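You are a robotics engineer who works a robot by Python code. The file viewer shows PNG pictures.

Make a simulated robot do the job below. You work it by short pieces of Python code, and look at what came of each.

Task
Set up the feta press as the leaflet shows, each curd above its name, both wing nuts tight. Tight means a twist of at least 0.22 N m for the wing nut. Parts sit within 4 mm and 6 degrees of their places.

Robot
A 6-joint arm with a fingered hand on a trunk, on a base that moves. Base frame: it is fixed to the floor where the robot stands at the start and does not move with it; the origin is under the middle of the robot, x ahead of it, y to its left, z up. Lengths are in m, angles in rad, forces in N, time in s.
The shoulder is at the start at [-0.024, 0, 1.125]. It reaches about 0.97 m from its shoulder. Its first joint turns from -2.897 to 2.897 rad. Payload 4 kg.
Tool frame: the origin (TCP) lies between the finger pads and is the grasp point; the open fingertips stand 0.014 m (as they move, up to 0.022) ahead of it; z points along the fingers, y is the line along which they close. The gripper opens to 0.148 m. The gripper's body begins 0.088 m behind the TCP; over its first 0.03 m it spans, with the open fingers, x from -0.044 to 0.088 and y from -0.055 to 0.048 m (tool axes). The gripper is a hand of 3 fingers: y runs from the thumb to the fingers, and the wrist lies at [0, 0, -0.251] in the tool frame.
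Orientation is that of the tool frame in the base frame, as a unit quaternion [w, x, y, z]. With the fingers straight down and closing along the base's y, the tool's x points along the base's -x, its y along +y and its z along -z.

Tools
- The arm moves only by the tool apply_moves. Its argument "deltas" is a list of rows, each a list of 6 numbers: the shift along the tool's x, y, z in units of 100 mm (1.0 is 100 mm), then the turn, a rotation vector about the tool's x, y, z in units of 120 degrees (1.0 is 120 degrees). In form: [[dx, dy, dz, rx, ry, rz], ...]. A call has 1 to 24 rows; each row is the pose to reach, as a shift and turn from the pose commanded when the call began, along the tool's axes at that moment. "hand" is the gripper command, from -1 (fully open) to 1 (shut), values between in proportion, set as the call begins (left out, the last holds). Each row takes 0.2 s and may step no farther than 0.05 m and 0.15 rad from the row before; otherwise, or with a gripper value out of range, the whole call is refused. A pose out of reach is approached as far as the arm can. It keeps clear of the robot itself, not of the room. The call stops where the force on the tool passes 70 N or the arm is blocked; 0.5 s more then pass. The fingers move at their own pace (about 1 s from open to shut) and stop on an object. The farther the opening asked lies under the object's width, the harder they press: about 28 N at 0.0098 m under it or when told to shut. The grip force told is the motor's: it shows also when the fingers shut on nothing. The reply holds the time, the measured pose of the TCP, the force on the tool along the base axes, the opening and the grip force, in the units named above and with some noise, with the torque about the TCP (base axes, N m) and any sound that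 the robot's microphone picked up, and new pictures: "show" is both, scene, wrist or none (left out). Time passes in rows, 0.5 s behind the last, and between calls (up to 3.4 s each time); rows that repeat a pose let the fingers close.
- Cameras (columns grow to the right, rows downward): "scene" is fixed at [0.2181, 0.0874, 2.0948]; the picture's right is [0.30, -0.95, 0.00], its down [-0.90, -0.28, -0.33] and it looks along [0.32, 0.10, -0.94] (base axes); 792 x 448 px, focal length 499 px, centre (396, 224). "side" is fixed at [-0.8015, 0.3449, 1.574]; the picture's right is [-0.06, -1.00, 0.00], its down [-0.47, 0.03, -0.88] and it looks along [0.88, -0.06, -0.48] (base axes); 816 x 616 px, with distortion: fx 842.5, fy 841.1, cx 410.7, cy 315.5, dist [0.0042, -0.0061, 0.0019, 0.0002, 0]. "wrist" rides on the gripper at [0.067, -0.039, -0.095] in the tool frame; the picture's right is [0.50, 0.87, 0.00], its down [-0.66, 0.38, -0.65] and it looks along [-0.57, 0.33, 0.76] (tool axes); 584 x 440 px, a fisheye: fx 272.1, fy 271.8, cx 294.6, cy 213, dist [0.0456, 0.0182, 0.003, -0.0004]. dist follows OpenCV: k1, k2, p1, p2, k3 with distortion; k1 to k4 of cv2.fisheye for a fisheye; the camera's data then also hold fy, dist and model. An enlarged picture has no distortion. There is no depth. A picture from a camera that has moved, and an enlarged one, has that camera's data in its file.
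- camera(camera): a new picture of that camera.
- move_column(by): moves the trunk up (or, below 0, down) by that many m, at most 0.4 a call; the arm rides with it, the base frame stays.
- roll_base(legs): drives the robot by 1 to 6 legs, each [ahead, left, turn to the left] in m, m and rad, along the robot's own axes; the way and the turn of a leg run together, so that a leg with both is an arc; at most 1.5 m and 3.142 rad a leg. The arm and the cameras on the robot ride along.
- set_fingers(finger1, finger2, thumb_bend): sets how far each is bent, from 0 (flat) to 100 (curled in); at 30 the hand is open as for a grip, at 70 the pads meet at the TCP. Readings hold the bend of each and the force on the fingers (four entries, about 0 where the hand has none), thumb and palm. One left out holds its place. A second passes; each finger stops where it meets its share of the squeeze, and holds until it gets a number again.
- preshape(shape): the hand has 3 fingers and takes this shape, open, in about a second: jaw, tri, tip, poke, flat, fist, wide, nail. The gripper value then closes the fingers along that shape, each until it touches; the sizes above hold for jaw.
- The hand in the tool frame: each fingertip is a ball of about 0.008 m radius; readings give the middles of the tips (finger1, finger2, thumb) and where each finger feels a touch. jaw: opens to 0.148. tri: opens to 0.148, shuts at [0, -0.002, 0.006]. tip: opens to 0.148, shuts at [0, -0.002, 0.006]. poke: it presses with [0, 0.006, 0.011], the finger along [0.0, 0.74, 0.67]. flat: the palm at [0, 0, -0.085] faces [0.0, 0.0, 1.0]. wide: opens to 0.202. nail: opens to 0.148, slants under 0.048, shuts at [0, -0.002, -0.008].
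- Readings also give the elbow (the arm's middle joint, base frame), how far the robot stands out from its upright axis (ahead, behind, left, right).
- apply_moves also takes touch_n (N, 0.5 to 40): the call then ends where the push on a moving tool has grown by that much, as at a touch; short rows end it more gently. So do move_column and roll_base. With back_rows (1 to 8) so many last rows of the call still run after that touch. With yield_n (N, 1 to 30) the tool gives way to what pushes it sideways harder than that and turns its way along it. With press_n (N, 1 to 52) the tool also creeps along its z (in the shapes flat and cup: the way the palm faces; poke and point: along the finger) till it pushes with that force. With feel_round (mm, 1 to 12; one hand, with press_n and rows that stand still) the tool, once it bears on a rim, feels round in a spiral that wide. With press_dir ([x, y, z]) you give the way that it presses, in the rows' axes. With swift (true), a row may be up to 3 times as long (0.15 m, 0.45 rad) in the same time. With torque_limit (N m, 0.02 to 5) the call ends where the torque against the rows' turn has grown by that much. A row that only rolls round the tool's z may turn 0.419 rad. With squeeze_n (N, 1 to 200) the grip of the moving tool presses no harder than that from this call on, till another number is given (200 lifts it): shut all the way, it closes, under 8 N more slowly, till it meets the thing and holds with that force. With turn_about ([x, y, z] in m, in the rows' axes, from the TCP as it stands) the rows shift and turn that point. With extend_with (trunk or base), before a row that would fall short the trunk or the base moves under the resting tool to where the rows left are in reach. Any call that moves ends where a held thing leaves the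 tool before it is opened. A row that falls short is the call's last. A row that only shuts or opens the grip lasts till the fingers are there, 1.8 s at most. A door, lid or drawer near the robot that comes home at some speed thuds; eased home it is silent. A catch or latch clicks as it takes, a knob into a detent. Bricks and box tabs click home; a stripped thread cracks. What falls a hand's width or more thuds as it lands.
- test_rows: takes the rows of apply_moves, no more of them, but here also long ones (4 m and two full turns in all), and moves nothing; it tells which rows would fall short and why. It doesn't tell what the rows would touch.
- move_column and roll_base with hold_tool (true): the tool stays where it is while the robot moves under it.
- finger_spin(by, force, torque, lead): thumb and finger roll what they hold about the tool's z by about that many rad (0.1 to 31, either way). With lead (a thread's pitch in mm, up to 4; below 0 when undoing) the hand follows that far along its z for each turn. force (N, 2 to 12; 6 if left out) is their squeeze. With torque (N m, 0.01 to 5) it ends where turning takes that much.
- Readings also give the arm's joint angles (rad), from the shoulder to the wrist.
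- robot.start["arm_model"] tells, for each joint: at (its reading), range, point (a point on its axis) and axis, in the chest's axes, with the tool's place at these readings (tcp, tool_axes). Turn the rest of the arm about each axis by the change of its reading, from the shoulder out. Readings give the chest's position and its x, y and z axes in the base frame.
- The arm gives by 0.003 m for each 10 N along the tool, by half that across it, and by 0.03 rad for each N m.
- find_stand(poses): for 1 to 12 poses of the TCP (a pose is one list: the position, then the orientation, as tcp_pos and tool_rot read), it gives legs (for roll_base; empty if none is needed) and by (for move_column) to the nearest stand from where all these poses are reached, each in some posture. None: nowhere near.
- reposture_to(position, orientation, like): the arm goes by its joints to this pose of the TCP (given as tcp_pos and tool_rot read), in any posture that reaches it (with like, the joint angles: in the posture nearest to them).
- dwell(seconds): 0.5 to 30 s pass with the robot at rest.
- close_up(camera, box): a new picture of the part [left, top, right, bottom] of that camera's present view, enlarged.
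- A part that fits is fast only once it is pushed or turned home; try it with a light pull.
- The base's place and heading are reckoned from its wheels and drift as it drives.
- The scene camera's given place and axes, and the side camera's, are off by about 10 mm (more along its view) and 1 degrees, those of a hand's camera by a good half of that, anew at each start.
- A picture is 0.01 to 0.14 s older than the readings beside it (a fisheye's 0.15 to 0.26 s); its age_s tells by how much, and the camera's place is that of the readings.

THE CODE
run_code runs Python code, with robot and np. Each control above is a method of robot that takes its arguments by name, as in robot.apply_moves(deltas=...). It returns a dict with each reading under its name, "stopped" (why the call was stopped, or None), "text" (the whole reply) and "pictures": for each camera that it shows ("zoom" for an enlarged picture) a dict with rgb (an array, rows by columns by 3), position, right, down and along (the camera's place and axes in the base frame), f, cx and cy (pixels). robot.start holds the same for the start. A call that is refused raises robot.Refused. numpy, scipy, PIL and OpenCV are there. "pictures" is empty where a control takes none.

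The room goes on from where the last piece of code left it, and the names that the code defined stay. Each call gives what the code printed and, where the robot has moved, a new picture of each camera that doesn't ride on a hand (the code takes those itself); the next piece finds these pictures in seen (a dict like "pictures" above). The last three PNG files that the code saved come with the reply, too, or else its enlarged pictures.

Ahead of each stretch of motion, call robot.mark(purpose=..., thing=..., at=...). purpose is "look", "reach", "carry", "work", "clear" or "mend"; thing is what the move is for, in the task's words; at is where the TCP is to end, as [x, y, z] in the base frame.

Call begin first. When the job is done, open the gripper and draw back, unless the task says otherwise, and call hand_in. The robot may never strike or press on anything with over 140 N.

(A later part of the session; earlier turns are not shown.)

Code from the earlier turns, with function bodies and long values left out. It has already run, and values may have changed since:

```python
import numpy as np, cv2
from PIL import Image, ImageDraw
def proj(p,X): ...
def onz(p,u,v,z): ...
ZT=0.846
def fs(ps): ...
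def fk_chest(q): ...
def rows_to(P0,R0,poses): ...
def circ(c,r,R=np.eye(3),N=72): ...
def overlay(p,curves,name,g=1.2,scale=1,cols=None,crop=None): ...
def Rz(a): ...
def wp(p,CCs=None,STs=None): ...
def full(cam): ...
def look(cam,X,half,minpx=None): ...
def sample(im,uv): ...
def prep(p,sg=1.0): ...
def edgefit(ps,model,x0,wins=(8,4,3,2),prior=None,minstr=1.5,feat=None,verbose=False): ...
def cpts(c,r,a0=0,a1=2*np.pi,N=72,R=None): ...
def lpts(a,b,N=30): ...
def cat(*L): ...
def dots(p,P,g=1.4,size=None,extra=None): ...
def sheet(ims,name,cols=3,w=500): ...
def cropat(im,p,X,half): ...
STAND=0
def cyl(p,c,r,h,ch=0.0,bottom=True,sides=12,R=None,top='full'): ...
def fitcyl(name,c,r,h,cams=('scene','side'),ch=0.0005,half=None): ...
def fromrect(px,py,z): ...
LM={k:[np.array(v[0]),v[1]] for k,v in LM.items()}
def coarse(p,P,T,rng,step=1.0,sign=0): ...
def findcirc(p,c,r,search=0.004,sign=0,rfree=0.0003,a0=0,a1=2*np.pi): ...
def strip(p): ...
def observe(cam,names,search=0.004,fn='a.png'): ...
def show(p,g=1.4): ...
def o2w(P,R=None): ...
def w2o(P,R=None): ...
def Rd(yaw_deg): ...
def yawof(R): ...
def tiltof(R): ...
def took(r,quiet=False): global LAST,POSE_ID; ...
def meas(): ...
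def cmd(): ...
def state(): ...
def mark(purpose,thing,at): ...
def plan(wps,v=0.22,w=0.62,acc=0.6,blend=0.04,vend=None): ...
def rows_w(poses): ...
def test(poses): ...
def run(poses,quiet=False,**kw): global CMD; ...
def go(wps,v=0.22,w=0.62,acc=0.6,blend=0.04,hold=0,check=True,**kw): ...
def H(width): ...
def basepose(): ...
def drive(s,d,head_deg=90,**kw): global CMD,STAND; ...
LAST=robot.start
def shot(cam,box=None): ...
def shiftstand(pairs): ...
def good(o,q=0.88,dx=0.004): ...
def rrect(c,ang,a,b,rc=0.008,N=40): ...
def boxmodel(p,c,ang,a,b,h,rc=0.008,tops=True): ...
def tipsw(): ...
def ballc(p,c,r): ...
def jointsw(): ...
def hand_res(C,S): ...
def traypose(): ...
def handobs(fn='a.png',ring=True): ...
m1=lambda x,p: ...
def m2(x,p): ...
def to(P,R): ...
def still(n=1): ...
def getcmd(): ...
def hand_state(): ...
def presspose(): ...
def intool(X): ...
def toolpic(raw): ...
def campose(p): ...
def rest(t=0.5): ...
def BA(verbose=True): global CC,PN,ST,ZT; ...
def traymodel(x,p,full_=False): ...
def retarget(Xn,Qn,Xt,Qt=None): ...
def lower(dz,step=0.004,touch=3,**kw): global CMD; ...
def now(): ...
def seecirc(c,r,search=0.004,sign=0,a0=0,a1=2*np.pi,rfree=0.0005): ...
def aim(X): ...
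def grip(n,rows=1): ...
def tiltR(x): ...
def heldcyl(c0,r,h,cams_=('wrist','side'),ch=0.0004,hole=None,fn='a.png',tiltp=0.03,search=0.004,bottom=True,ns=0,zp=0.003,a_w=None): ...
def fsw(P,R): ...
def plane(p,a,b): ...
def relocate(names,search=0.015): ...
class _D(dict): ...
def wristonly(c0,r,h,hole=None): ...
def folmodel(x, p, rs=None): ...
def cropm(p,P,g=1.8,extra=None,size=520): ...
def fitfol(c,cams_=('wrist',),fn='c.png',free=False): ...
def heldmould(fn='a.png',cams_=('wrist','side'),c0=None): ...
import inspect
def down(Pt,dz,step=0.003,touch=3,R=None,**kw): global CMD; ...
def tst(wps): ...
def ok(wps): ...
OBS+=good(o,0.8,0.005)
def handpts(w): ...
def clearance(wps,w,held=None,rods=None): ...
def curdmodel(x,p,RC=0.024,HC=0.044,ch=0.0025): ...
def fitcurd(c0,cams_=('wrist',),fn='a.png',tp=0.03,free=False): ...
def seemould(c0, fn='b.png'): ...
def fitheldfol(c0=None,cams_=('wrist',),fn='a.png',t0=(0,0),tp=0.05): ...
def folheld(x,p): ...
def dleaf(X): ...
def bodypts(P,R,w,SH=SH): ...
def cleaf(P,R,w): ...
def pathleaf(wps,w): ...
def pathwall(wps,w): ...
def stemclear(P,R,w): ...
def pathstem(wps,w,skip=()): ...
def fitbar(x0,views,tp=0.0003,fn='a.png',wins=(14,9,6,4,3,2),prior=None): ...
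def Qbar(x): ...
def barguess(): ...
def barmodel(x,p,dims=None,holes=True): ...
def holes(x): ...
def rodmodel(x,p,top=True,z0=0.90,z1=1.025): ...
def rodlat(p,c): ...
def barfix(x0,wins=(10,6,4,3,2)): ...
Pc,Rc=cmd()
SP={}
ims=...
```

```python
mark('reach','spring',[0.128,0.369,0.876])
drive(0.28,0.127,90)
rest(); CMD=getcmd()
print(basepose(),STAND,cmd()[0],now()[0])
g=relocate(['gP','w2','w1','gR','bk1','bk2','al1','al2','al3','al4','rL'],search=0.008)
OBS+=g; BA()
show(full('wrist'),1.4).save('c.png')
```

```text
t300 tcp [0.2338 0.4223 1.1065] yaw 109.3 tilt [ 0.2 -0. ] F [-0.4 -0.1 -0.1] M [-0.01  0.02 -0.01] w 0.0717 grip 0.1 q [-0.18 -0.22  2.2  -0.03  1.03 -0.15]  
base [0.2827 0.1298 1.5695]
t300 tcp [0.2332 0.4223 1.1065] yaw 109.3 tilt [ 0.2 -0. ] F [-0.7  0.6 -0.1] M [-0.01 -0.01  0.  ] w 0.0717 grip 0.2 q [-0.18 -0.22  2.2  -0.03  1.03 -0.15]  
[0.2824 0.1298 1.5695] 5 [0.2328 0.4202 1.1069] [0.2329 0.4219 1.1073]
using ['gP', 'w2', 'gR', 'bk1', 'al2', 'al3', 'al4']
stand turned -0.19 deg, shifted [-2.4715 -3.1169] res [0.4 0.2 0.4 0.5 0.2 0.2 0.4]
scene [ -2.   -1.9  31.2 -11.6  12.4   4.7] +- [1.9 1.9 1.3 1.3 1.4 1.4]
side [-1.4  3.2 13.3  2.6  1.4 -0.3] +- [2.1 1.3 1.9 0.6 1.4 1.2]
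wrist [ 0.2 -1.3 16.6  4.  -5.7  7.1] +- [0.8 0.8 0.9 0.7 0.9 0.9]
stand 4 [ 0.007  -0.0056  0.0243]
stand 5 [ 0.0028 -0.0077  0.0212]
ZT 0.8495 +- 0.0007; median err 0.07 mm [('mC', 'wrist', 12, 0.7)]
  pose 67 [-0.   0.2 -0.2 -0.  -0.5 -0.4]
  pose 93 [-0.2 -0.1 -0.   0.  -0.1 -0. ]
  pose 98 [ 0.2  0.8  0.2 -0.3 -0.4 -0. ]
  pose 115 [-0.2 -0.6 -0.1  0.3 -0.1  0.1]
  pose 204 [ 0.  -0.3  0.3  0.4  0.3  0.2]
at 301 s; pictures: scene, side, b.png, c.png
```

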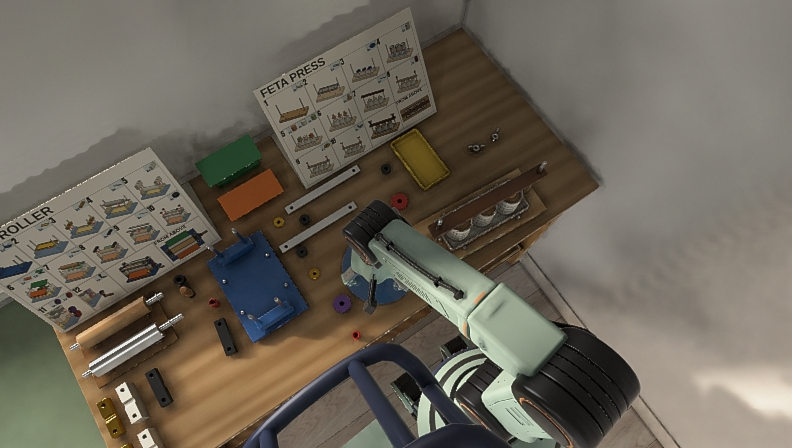

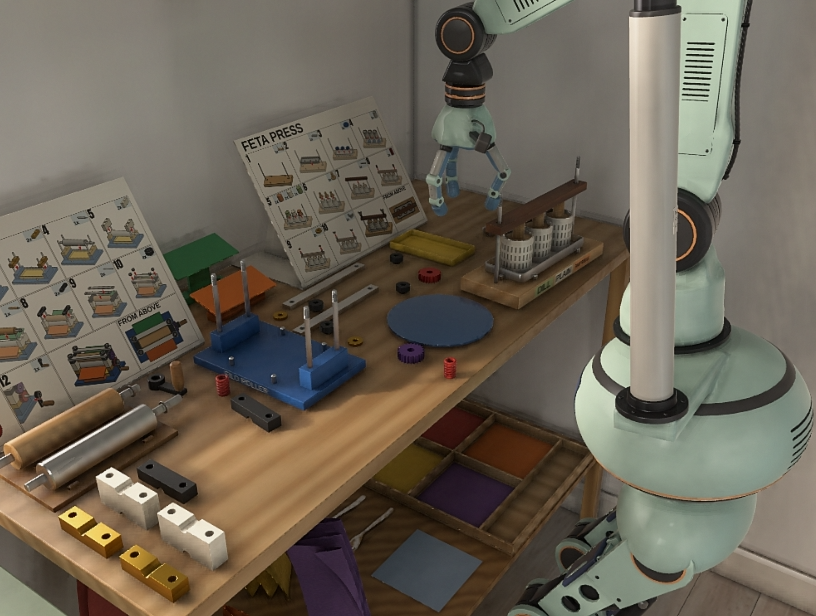

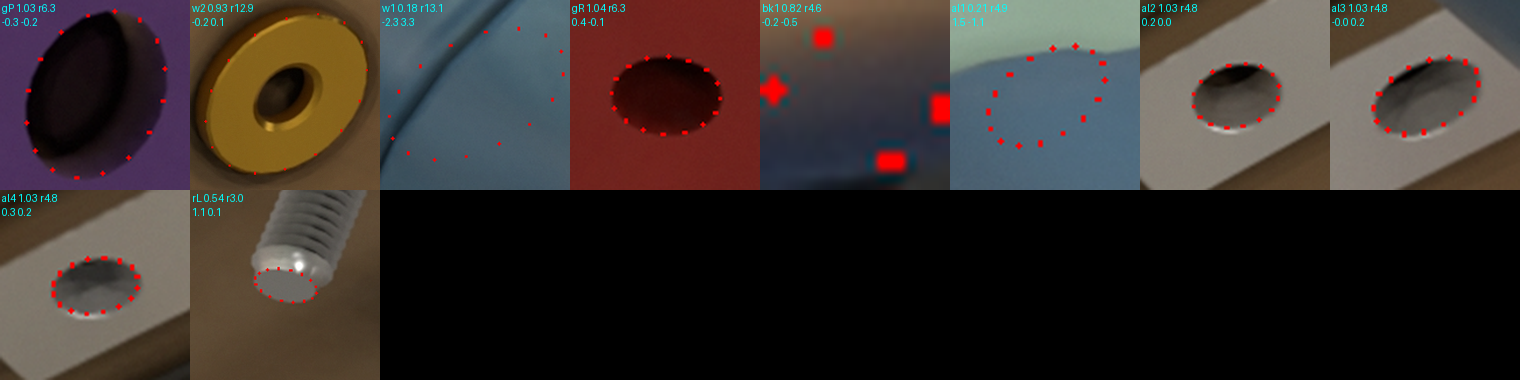

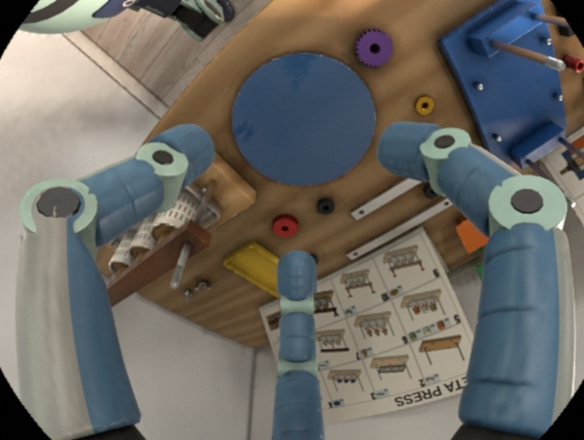

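```python
OBS[:]=[o_ for o_ in OBS if not(o_['k']=='bk1' and o_['p']['pose']==204)]
SH=np.array([0.2805,0.100,1.125])
HS=0.030; RS=0.010
def springmodel(x,p):
    Q=tiltR(x[3:5]); z=Q[:,2]; c=x[:3]; w=0.0023; Rm=RS-w
    if 'vs' not in p: p['vs']=Q.T@(p['position']-c)
    v=Q.T@(p['position']-c); a=np.arctan2(v[1],v[0]); b=np.arccos(min(.95,RS/np.hypot(v[0],v[1]))); L=[]
    def torus(cc,a0,a1,N,sg=1):
        th=np.linspace(a0,a1,N); u=np.outer(np.cos(th),Q[:,0])+np.outer(np.sin(th),Q[:,1]); t=-np.outer(np.sin(th),Q[:,0])+np.outer(np.cos(th),Q[:,1])
        C=cc+Rm*u; n=np.cross(t,p['position']-C); n/=np.linalg.norm(n,axis=1)[:,None]
        n*=np.sign(np.sum(n*u,1)+1e-9)[:,None] if False else 1
        return C+sg*w*n,t
    L.append(torus(c-z*w,a+b*0.9,a+2*np.pi-b*0.9,30)); L.append(torus(c-z*(HS-w),a-b*0.9,a+b*0.9,24))
    L.append(torus(c-z*w,a-1.0,a+1.0,14,-1))
    for sg in (-1,1):
        o_=(RS-0.0003)*(np.cos(a+sg*b)*Q[:,0]+np.sin(a+sg*b)*Q[:,1]); L.append(lpts(c+o_-z*0.004,c+o_-z*0.027,20))
    return cat(*L)
def fitspring(c0,cams_=('wrist',),tp=0.05,fn='a.png',search=0.003,zp=0.002):
    ps=[wp(look(cm,np.array(c0)-[0,0,0.015],0.026,minpx=30 if cm=='wrist' else None)) for cm in cams_]
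    x0=np.r_[c0,0,0]; p=ps[0]; ppm=p['f']/np.linalg.norm(np.array(c0)-p['position']); sh,_=coarse(p,*springmodel(x0,p),search*ppm,max(1,search*ppm/15))
    x0[:3]=onz(p,*(proj(p,c0)+sh),c0[2])
    x,inf=edgefit(ps,springmodel,x0,wins=(9,6,5,4,3),prior=[.004,.004,zp,tp,tp],minstr=0.8)
    sheet([cropat(dots(p,springmodel(x,p)[0],1.5),p,x[:3]-[0,0,0.017],0.026) for p in ps],fn,3,520)
    bot=x[:3]-HS*tiltR(x[3:5])[:,2]; P,R=now()
    print('spring top',x[:3],'tilt',np.degrees(x[3:]),'bottom',bot,'inl %.2f'%inf['inl'],'in tool',R.T@(x[:3]-P)*1e3); return x,bot
c=SP['s1']; R=Rd(135)
mark('reach','spring',np.r_[c[:2],0.8755])
go([(np.array([c[0]+0.02,c[1]+0.01,1.0]),Rd(130)),(np.r_[c[:2],0.95],R),(np.r_[c[:2],0.91],R)],hand=H(0.042))
rest()
x,bot=fitspring(np.r_[c[:2],ZT+HS],('wrist','side'),tp=0.0005,zp=0.0005)
```

```text
t302 tcp [0.1265 0.3681 0.9083] yaw 135.1 tilt [0. 0.] F [ 0.4  0.2 -0.8] M [ 0.01 -0.03  0.  ] w 0.0417 grip 0.0 q [-0.53  0.2   2.47 -0.19  0.36 -0.09]  
t303 tcp [0.1265 0.3682 0.9085] yaw 135.1 tilt [0. 0.] F [-0.4  0.3  0.3] M [ 0.02 -0.02  0.01] w 0.0417 grip 0.1 q [-0.53  0.2   2.48 -0.19  0.36 -0.09]  
spring top [0.1279 0.3674 0.8793] tilt [ 0.8735 -0.0148] bottom [0.1279 0.3678 0.8493] inl 0.41 in tool [ 0.4097 -1.5946 28.4495]
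at 303 s; pictures: scene, side, a.png
```

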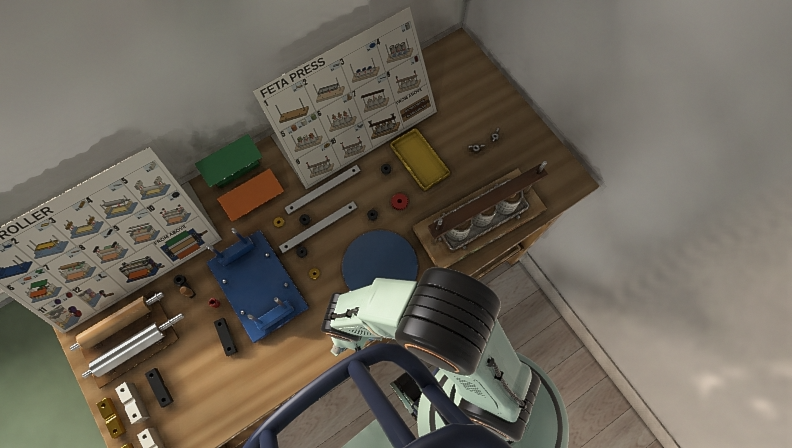

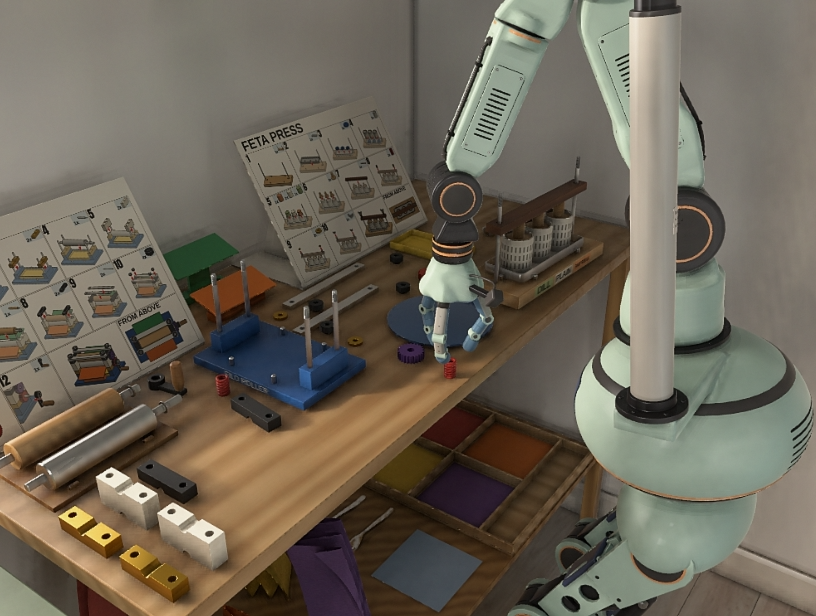

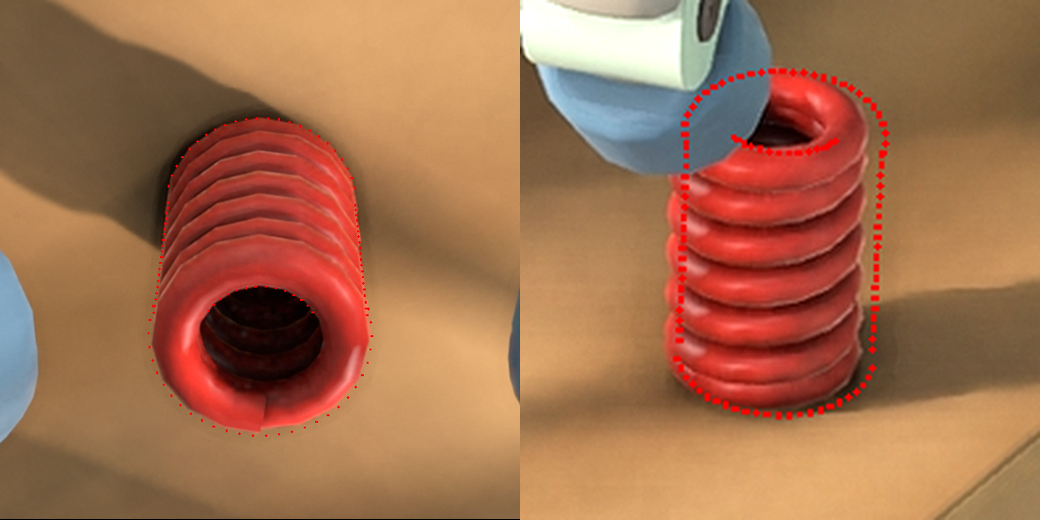

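```python
RS=0.0097
Pc,Rc=cmd(); P,R_=now()
Pt=Pc+(x[:3]-[0,0,0.004]-P)-Rc@[0,0.0005,0]
mark('reach','spring',Pt)
go([(Pt,Rc)],v=0.12)
grip(8)
assert 0.014<LAST['width']<0.024
Pc,Rc=cmd(); R=Rd(170); rR=LM['rR'][0]; rL=LM['rL'][0]
T=np.r_[rR[:2],rR[2]+0.026+0.006]
wps=[(Pc+[0.005,0.01,0.08],Rc),(np.array([0.30,0.43,1.115]),Rd(145)),(np.r_[T[:2],1.115],R),(T,R)]
cl=clearance(wps,0.02,(0.01,0.0,0.026)); print(cl); assert min(cl[:3])>12
mark('carry','spring',np.r_[T[:2],1.0255])
go(wps,blend=0.025,v=0.22)
rest()
P,R_=now(); xh,bot=fitspring(P+R_@[0,0.0005,-0.004],('wrist',))
show(look('wrist',rR+[0,0,0.005],0.03),1.6).save('b.png'); show(look('side',rR+[0,0,0.01],0.03),1.6).save('c.png')
```

```text
t304 tcp [0.1286 0.3673 0.8767] yaw 134.9 tilt [-0.1 -0.1] F [-0.5  0.5 -0.2] M [0.02 0.01 0.01] w 0.0417 grip 0.0 q [-0.52  0.3   2.49 -0.26  0.25 -0.02]  
t305 tcp [0.1287 0.3674 0.8766] yaw 135.1 tilt [-0.1  0.1] F [-0.3  0.2 -0.6] M [-0.01  0.03  0.  ] w 0.0162 grip 7.7 q [-0.52  0.3   2.49 -0.26  0.25 -0.02]  
tips [[0.0146, 0.0075, 0.005], [-0.0127, 0.0069, 0.0055], [0.0, -0.0144, 0.0045]] forces [6.7, 6.3, 0.0, 0.0, 6.1, 0.1] touch [[0.01, 0.0066, 0.0054], [-0.0069, 0.0056, 0.0043], [-0.0004, -0.0075, 0.0052]]
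[229, 98, 31, 4]
t309 tcp [0.6826 0.4257 1.0854] yaw 170.0 tilt [ 0.  -0.2] F [ 0.5 -0.1 -0.5] M [-0.   -0.03 -0.01] w 0.0162 grip 8.3 q [ 0.94  0.35  1.58  0.12  1.13 -2.38]  
t310 tcp [0.683  0.4264 1.0843] yaw 169.8 tilt [ 0.2 -0.1] F [-0.3  0.9 -0.3] M [ 0.02 -0.04  0.02] w 0.0162 grip 8.5 q [ 0.94  0.35  1.58  0.12  1.13 -2.38]  
spring top [0.6811 0.425  1.0895] tilt [0.9462 0.0203] bottom [0.681  0.4255 1.0595] inl 0.58 in tool [ 1.2835  1.9421 -5.1302]
at 310 s; pictures: scene, side, a.png, b.png, c.png
```

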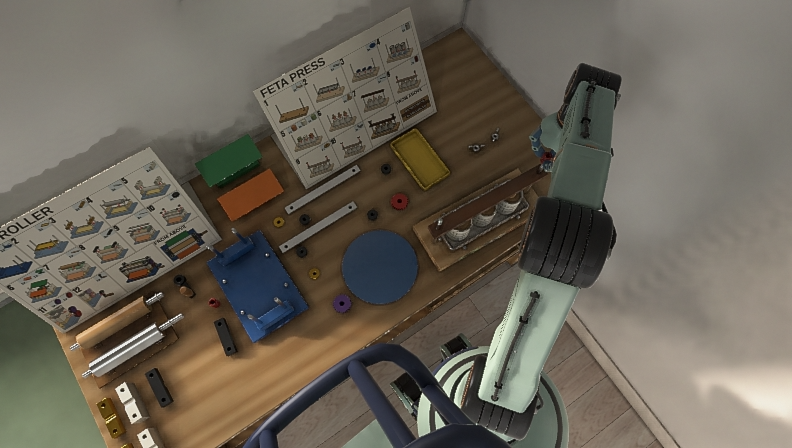

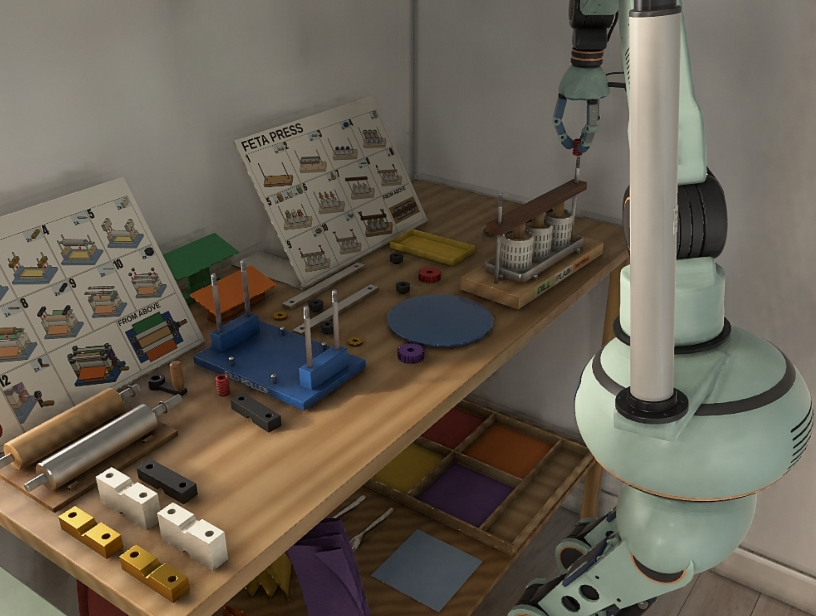

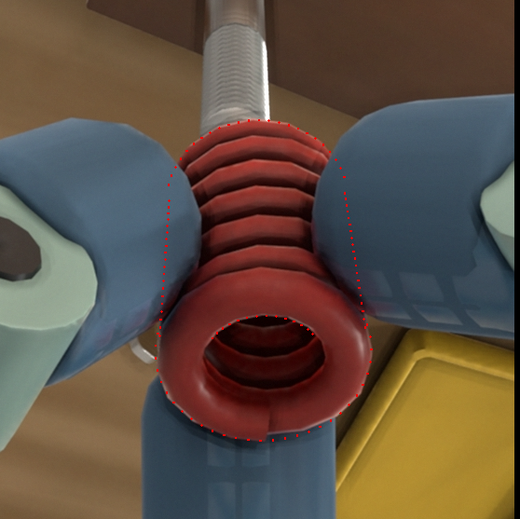

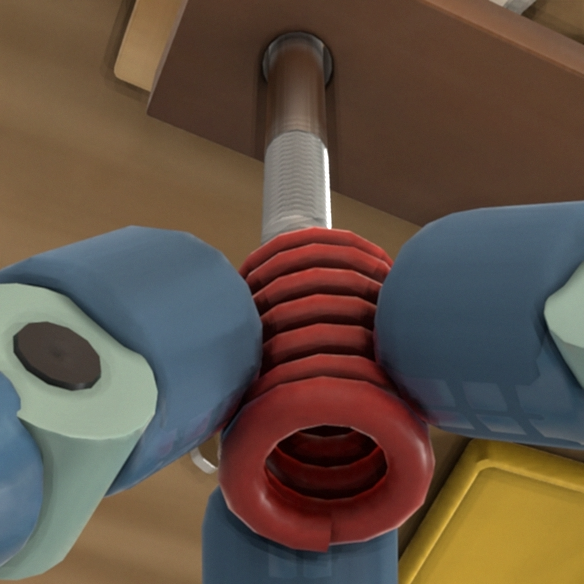

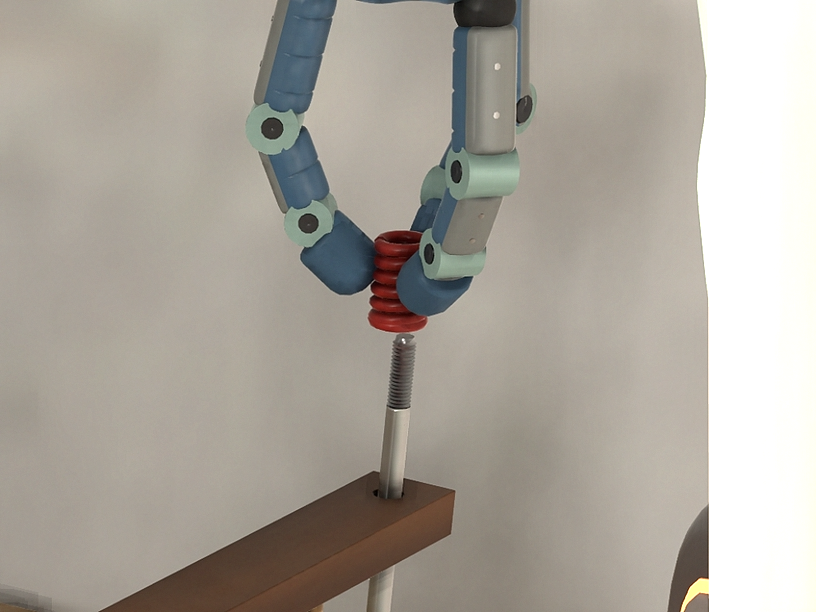

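```python
def rodmodel(x,p,top=True,z0=0.90,z1=1.025,r=0.004):
    c=np.r_[x[:2],1.0543]; v=p['position']-c; a=np.arctan2(v[1],v[0]); b=np.arccos(r/np.hypot(v[0],v[1])); L=[]
    for sg in (-1,1):
        o_=r*np.array([np.cos(a+sg*b),np.sin(a+sg*b),0]); L.append(lpts(np.r_[c[:2],z0]+o_,np.r_[c[:2],z1]+o_,40))
    return cat(*L)
def latfit(p,model,c,search=0.004,zfree=0.001):
    """model(shift3,p); lateral shift along n (horizontal, across the view)"""
    v=np.array(c)-p['position']; n=np.array([-v[1],v[0],0]); n/=np.linalg.norm(n); Z=np.array([0,0,1.])
    ppm=p['f']/np.linalg.norm(v); sh,_=coarse(p,*model(np.zeros(3),p),search*ppm,max(0.7,search*ppm/20))
    J=np.array([proj(p,c+0.001*n)-proj(p,c),proj(p,c+0.001*Z)-proj(p,c)]).T*1000; y0=np.linalg.solve(J,sh)
    if zfree<0.0005: y0[1]=0
    m=lambda y,p: model(n*y[0]+Z*y[1],p)
    y,inf=edgefit([p],m,y0,wins=(5,4,3,2),prior=[.003,zfree],minstr=0.8)
    return y,n,inf['inl'],m(y,p)[0]
def rodoffset(rod,model,cpart,cams_=('wrist','side'),z0=1.004,z1=1.05,fn='b.png'):
    """where the rod is from the held part's point cpart, in xy"""
    A=[];B=[];ims=[]
    for cm in cams_:
        p=wp(look(cm,np.r_[rod[:2],1.05],0.04))
        yr,n,q1,p1=latfit(p,lambda s,p: rodmodel(rod[:2]+s[:2],p,z0=z0,z1=z1),np.r_[rod[:2],(z0+z1)/2],zfree=0.0001)
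        yp,n2,q2,p2=latfit(p,model,cpart,zfree=0.002)
        A.append(n[:2]); B.append(n[:2]@(rod[:2]-cpart[:2])+yr[0]-yp[0])
        print(cm,'n',n[:2],'rod %.2f (%.2f) part %.2f dz %.2f (%.2f) -> %.2f'%(yr[0]*1e3,q1,yp[0]*1e3,yp[1]*1e3,q2,B[-1]*1e3))
        ims.append(cropat(dots(p,np.vstack([p1[::3],p2[::2]]),1.5),p,np.r_[rod[:2],1.05],0.04))
    sheet(ims,fn,3,520); e=np.linalg.lstsq(np.array(A),np.array(B),rcond=None)[0]; print('rod from part (mm)',e*1e3); return e
e=rodoffset(rR,lambda s,p: springmodel(np.r_[xh[:3]+s,xh[3:]],p),bot)
```

```text
wrist n [-0.9439 -0.3301] rod 0.38 (0.66) part 0.00 dz 0.00 (0.67) -> -2.50
side n [-0.3936  0.9193] rod -0.03 (0.86) part 3.34 dz -1.02 (0.75) -> -3.28
rod from part (mm) [ 3.3914 -2.1164]
at 310 s; pictures: b.png
```

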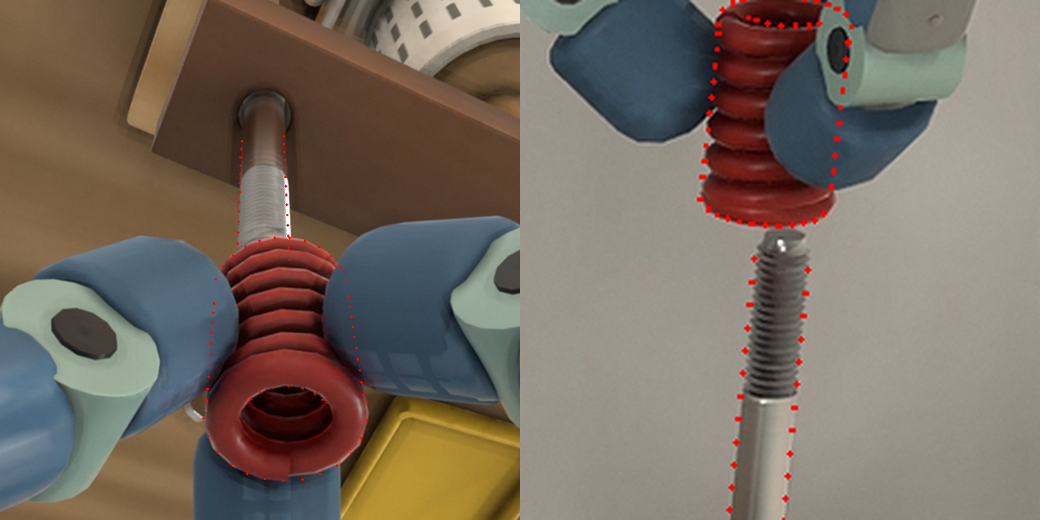

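```python
Pc,Rc=cmd()
run([(Pc+np.r_[e*0.9,-0.0015],Rc)]); rest()
P,R_=now(); xh,bot=fitspring(P+R_@[0.0013,0.0019,-0.005],('wrist',))
e=rodoffset(rR,lambda s,p: springmodel(np.r_[xh[:3]+s,xh[3:]],p),bot)
assert np.linalg.norm(e)<0.002
Pc,Rc=cmd()
r=down(Pc+np.r_[e*0.8,0],bot[2]-0.9993+0.003,step=0.004,touch=2.5)
print(meas()[0]); show(look('side',rR+[0,0,-0.02],0.03),1.6).save('c.png')
```

```text
t310 tcp [0.6866 0.4237 1.0827] yaw 169.8 tilt [ 0.2 -0.1] F [-0.8  0.   0.5] M [-0.01  0.01  0.01] w 0.0162 grip 8.2 q [ 0.94  0.35  1.58  0.12  1.13 -2.39]  
t311 tcp [0.6866 0.4237 1.0826] yaw 169.8 tilt [ 0.2 -0.1] F [0.1 0.7 1.2] M [ 0.02  0.04 -0.02] w 0.0162 grip 7.8 q [ 0.94  0.35  1.58  0.12  1.13 -2.39]  
spring top [0.6837 0.4238 1.0882] tilt [0.9422 0.1079] bottom [0.6836 0.4243 1.0582] inl 0.63 in tool [ 1.3509  1.8823 -5.2397]
wrist n [-0.9332 -0.3593] rod 1.07 (0.81) part 0.00 dz 0.00 (0.72) -> 0.14
side n [-0.3936  0.9193] rod -0.02 (0.89) part 2.24 dz -0.78 (0.76) -> -0.09
rod from part (mm) [-0.096  -0.1375]
t314 tcp [0.6877 0.4258 1.0231] yaw 169.8 tilt [ 0.2 -0.1] F [ 1.1 -0.4  2. ] M [-0.01  0.02 -0.03] w 0.0153 grip 8.0 q [ 0.93  0.42  1.66  0.12  0.98 -2.4 ]  
[0.6877 0.4258 1.0231]
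at 315 s; pictures: scene, side, a.png, b.png, c.png
```

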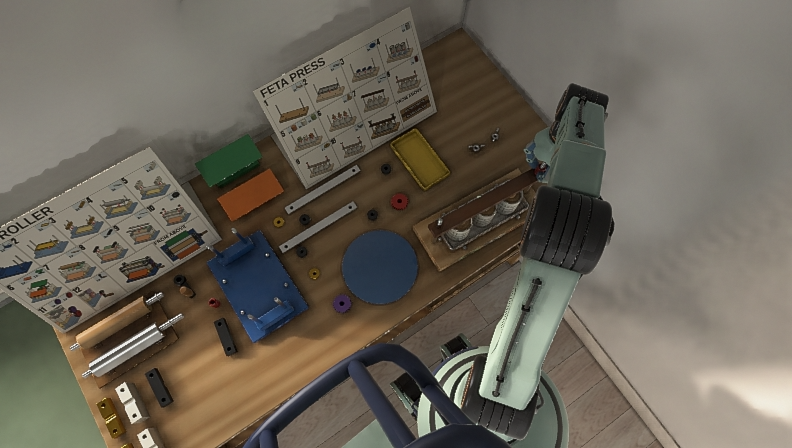

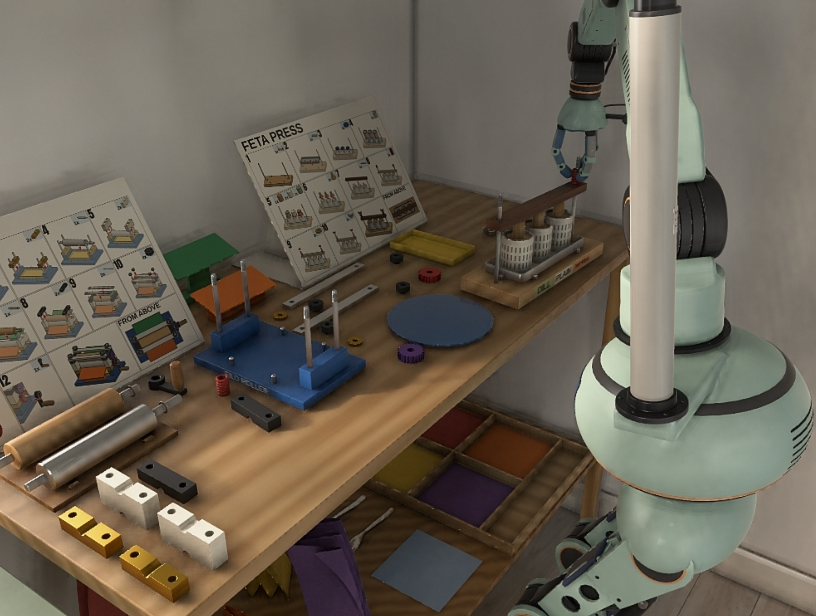

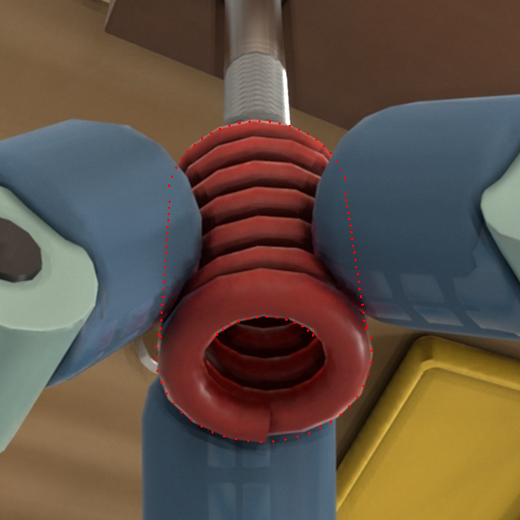

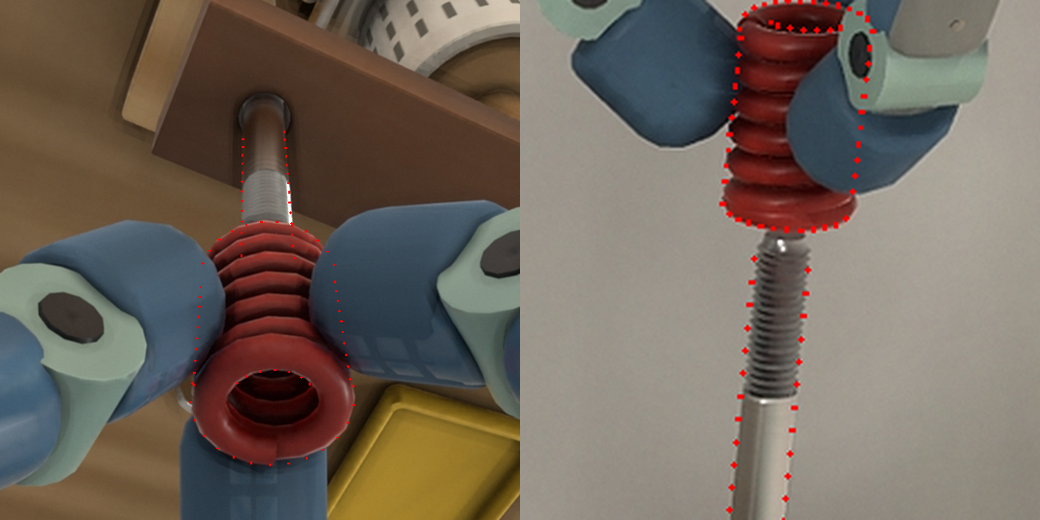

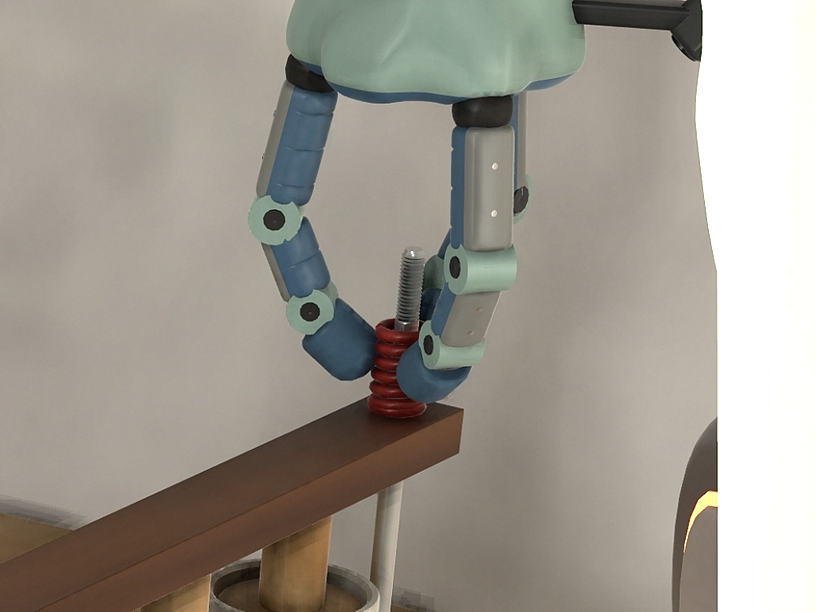

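```python
ps=[wp(look('scene',[-0.07,0.63,0.92],0.14)),wp(look('side',[-0.07,0.63,0.92],0.16))]
show(ps[0],1.5).save('a.png'); show(ps[1],1.5).save('b.png')
```

```text
at 315 s; pictures: a.png, b.png
```

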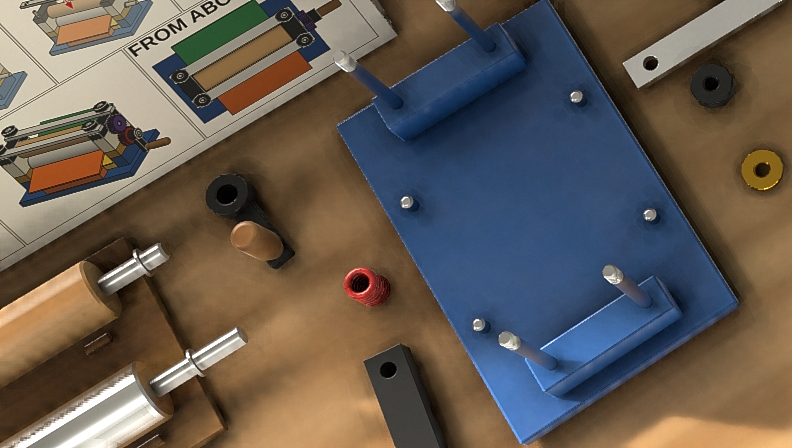

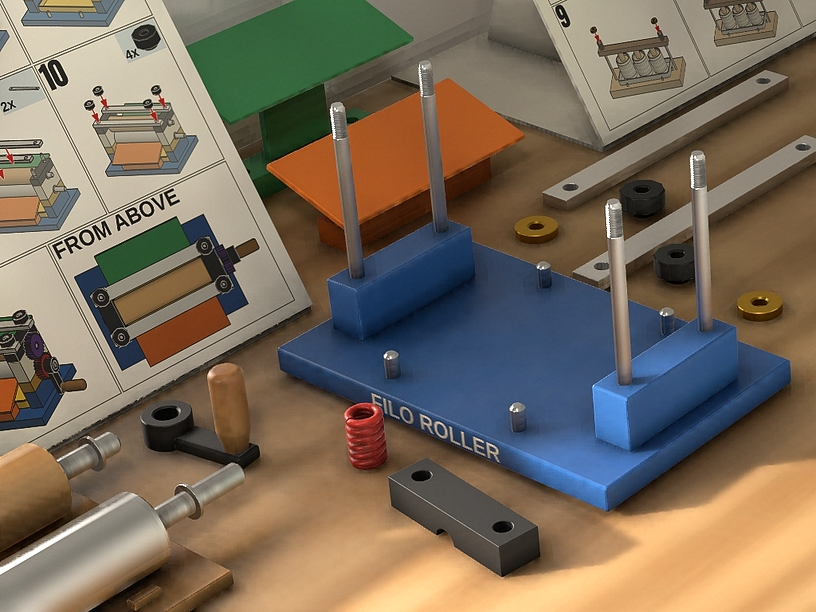

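```python
def tri2(a,b):
    A=[];B=[]
    for p,uv in ((ps[0],a),(ps[1],b)):
        d=onz(p,*uv,0.0)-p['position']; d/=np.linalg.norm(d); M=np.eye(3)-np.outer(d,d); A.append(M); B.append(M@p['position'])
    X=np.linalg.lstsq(np.vstack(A),np.concatenate(B),rcond=None)[0]; return X
RR=[tri2((341,58),(337,105)),tri2((441,-2),(425,63)),tri2((506,340),(613,202)),tri2((610,272),(697,154))]
crank=tri2((248,236),(225,368)); pinsR=[tri2((406,202),(391,354)),tri2((478,325),(517,406)),tri2((576,97),(544,264)),tri2((649,214),(667,311))]
print(RR,crank,pinsR)
print('base corners',[onz(ps[0],*uv,0.865) for uv in ((337,128),(520,444),(738,305),(548,0))],'black',[onz(ps[0],*uv,0.867) for uv in ((365,361),(401,344))])
print('axle',tri2((240,333),(235,474)),tri2((160,250),(111,443)))
Pc,Rc=cmd(); c=np.array([-0.112,0.6253]); R=Rd(120)
wps=[(Pc+[0,0,0.065],Rc),(np.array([0.55,0.47,1.10]),Rd(160)),(np.array([0.35,0.52,1.10]),Rd(145)),(np.r_[c+[0.03,-0.005],1.055],R),(np.r_[c,0.99],R),(np.r_[c,0.912],R)]
print(clearance(wps,0.042),clearance(wps+[(np.r_[c,0.8755],R)],0.042,rods=RR),clearance(wps+[(np.r_[c,0.8755],R)],0.042,rods=[crank]+pinsR))
print(test(wps+[(np.r_[c,0.8755],R)]))
```

```text
[array([-0.0377,  0.702 ,  1.0016]), array([0.0255, 0.7013, 1.0023]), array([-0.038 ,  0.5122,  1.0017]), array([0.0262, 0.5128, 1.0012])] [-0.149   0.6795  0.9047] [array([-0.0651,  0.6527,  0.8811]), array([-0.0651,  0.5626,  0.8813]), array([0.0529, 0.6522, 0.8815]), array([0.0531, 0.5632, 0.8807])]
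base corners [array([-0.0809,  0.7245,  0.865 ]), array([-0.0811,  0.4912,  0.865 ]), array([0.0683, 0.4891, 0.865 ]), array([0.0691, 0.7241, 0.865 ])] black [array([-0.1335,  0.5857,  0.867 ]), array([-0.1109,  0.5826,  0.867 ])]
axle [-0.1849  0.6391  0.8766] [-0.2018  0.711   0.8771]
[12, 16, 39, 60, 460, 488] [621, 488, 288, 64, 42, 32, 32] [628, 516, 334, 147, 82, 27, 12]
every row is in reach
at 315 s; pictures: scene, side
```

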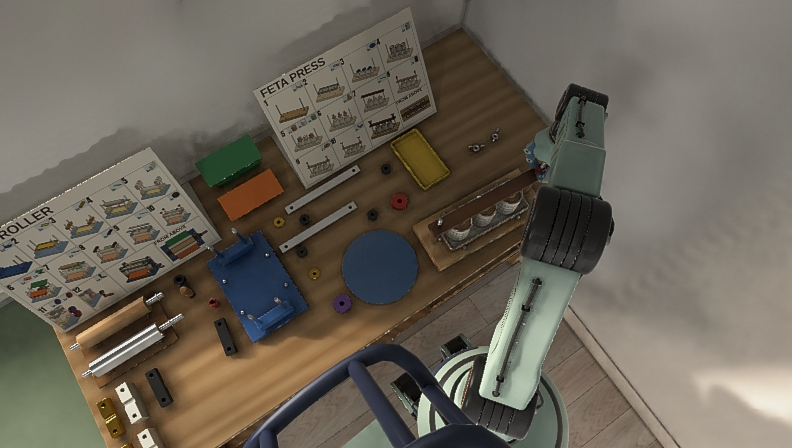

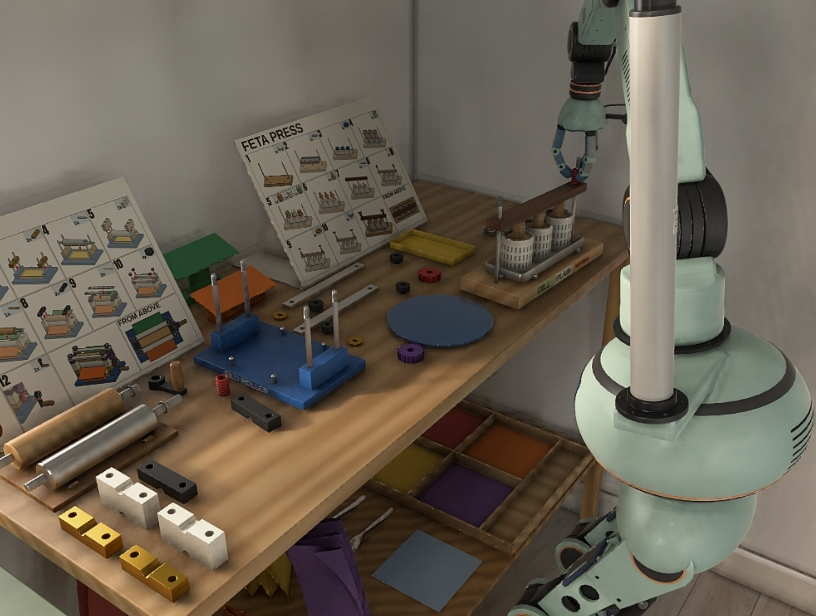

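```python
mark('clear','spring',Pc+[0,0,0.065])
run(still(1),hand=H(0.040))
mark('reach','spring',np.r_[c,0.8755])
go(wps,blend=0.025,v=0.25)
rest()
x,bot=fitspring(np.r_[c,ZT+HS],('wrist',),tp=0.0005,zp=0.0005,search=0.005)
show(full('wrist'),1.4).save('b.png'); show(look('side',rR+[0,0,-0.02],0.03),1.3).save('c.png')
```

```text
t316 tcp [0.6868 0.4251 1.0236] yaw 169.8 tilt [ 0.2 -0.1] F [-0.4 -0.6  0. ] M [ 0.01 -0.01 -0.02] w 0.0414 grip 0.1 q [ 0.93  0.42  1.66  0.12  0.98 -2.4 ]  
t321 tcp [-0.1144  0.6249  0.9114] yaw 120.0 tilt [0.  0.2] F [-0.   0.4  0.5] M [ 0.02 -0.01 -0.01] w 0.0413 grip 0.1 q [-0.66  0.88  1.1  -0.09  1.05  0.17]  
t321 tcp [-0.1143  0.6248  0.9117] yaw 120.0 tilt [0.  0.2] F [-0.1 -0.1 -0.6] M [ 0.01  0.02 -0.02] w 0.0413 grip 0.1 q [-0.66  0.88  1.1  -0.09  1.05  0.17]  
spring top [-0.1121  0.6261  0.8796] tilt [-0.0028 -0.0007] bottom [-0.1121  0.6261  0.8496] inl 0.71 in tool [-1.2314 -0.8889 31.9757]
at 321 s; pictures: scene, side, a.png, b.png, c.png
```

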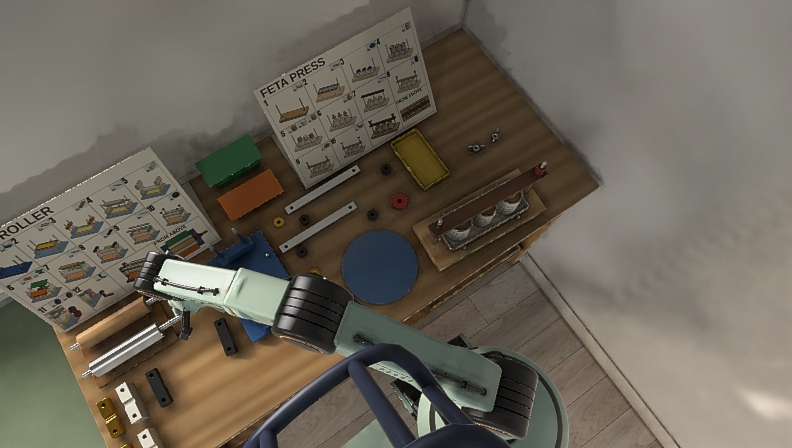

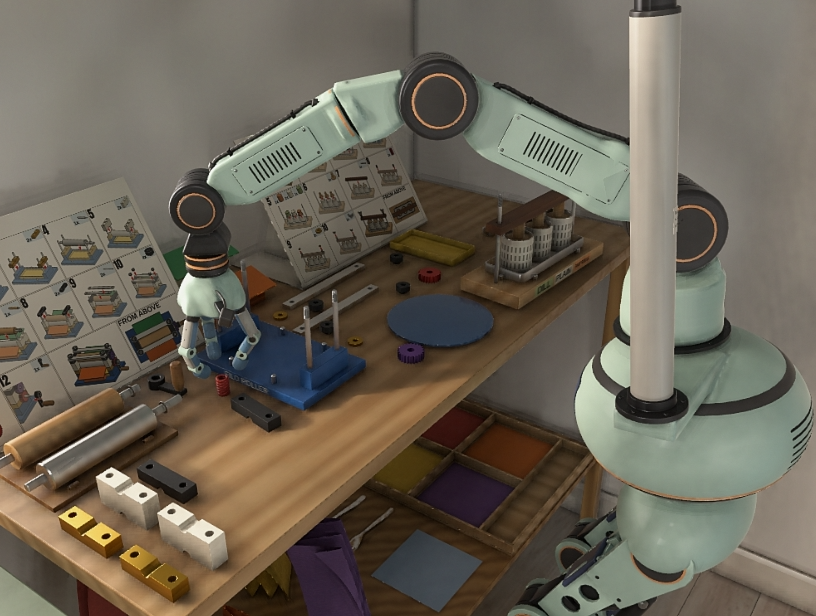

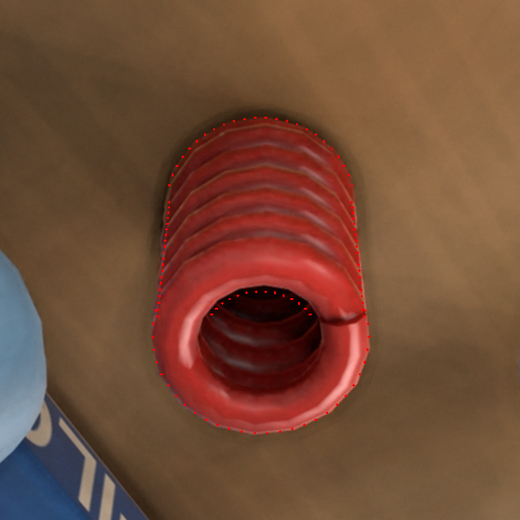

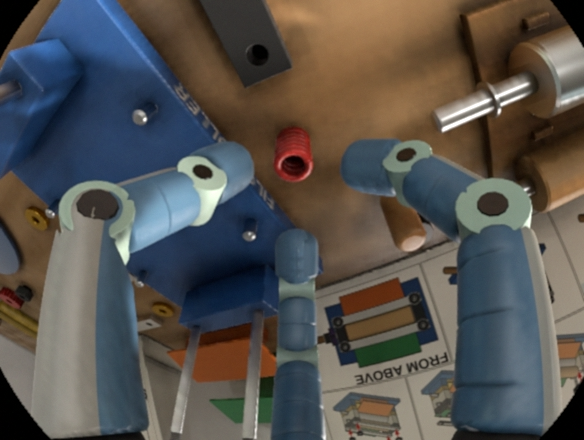

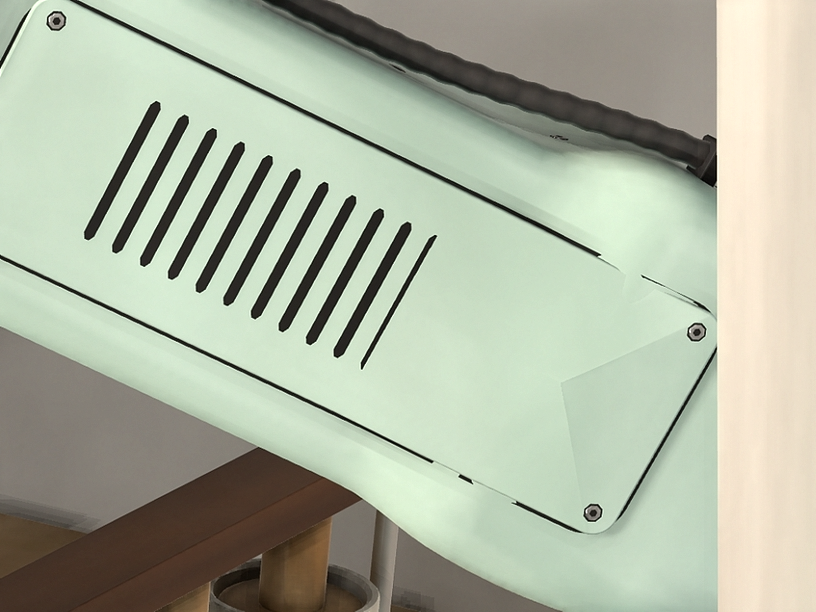

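```python
Pc,Rc=cmd(); P,R_=now()
Pt=Pc+(x[:3]-[0,0,0.004]-P)-Rc@[0,0.0008,0]
mark('reach','spring',Pt)
go([(Pt,Rc)],v=0.10)
grip(8)
assert 0.014<LAST['width']<0.024
Pc,Rc=cmd(); R=Rd(170)
T=np.r_[rL[:2]-(R@[0.0005,0.001,0])[:2],rL[2]+0.026+0.006]
wps=[(Pc+[0,0,0.11],Rc),(np.r_[Pc[:2]+[0.03,-0.005],1.06],Rc),(np.array([0.30,0.48,1.115]),Rd(160)),(np.r_[T[:2],1.115],R),(T,R)]
cl=clearance(wps,0.02,(0.01,0.0,0.026),rods=RR+[rL]); print(cl); assert min(cl[:4])>12
mark('carry','spring',np.r_[T[:2],1.0255])
go(wps,blend=0.025,v=0.24)
rest()
P,R_=now(); xh,bot=fitspring(P+R_@[0,0.001,-0.0045],('wrist',))
e=rodoffset(rL,lambda s,p: springmodel(np.r_[xh[:3]+s,xh[3:]],p),bot)
```

```text
t322 tcp [-0.112   0.6244  0.8761] yaw 120.0 tilt [0.  0.2] F [-0.6  0.1 -0.5] M [-0.   -0.04 -0.03] w 0.0413 grip 0.0 q [-0.65  0.93  1.12 -0.1   0.99  0.17]  
t325 tcp [-0.1121  0.6245  0.8758] yaw 120.0 tilt [0.  0.2] F [-0.5  0.4 -0.6] M [ 0.01 -0.01 -0.01] w 0.0151 grip 5.1 q [-0.65  0.93  1.12 -0.1   0.99  0.17]  
tips [[0.014, 0.0082, 0.0064], [-0.0139, 0.0073, 0.0064], [0.0002, -0.0142, 0.0065]] forces [5.2, 4.7, 0.1, 0.1, 4.6, 0.1] touch [[0.0087, 0.0057, 0.0053], [-0.0082, 0.0064, 0.0055], [0.0002, -0.0091, 0.006]]
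[34, 44, 71, 31, 4]
t329 tcp [0.4105 0.4477 1.0828] yaw 170.3 tilt [-0.4 -0. ] F [-0.3 -0.1 -0.5] M [-0.01 -0.01  0.01] w 0.0158 grip 5.3 q [ 0.4  -0.06  2.1   0.07  0.98 -1.84]  
t330 tcp [0.4107 0.4478 1.0832] yaw 170.1 tilt [-0.2  0.1] F [-0.1  0.2  0. ] M [0.02 0.04 0.01] w 0.0153 grip 6.0 q [ 0.39 -0.06  2.1   0.06  0.98 -1.83]  
spring top [0.4077 0.4485 1.0903] tilt [ 2.6646 -0.7499] bottom [0.4081 0.4499 1.0603] inl 0.44 in tool [ 0.8935  1.8413 -4.6488]
wrist n [-0.9305 -0.3664] rod 0.59 (0.93) part 0.00 dz 0.00 (0.55) -> 0.47
side n [-0.4752  0.8799] rod -0.06 (0.99) part 0.89 dz -1.54 (0.69) -> -2.82
rod from part (mm) [ 0.625  -2.8688]
at 330 s; pictures: scene, side, a.png, b.png
```

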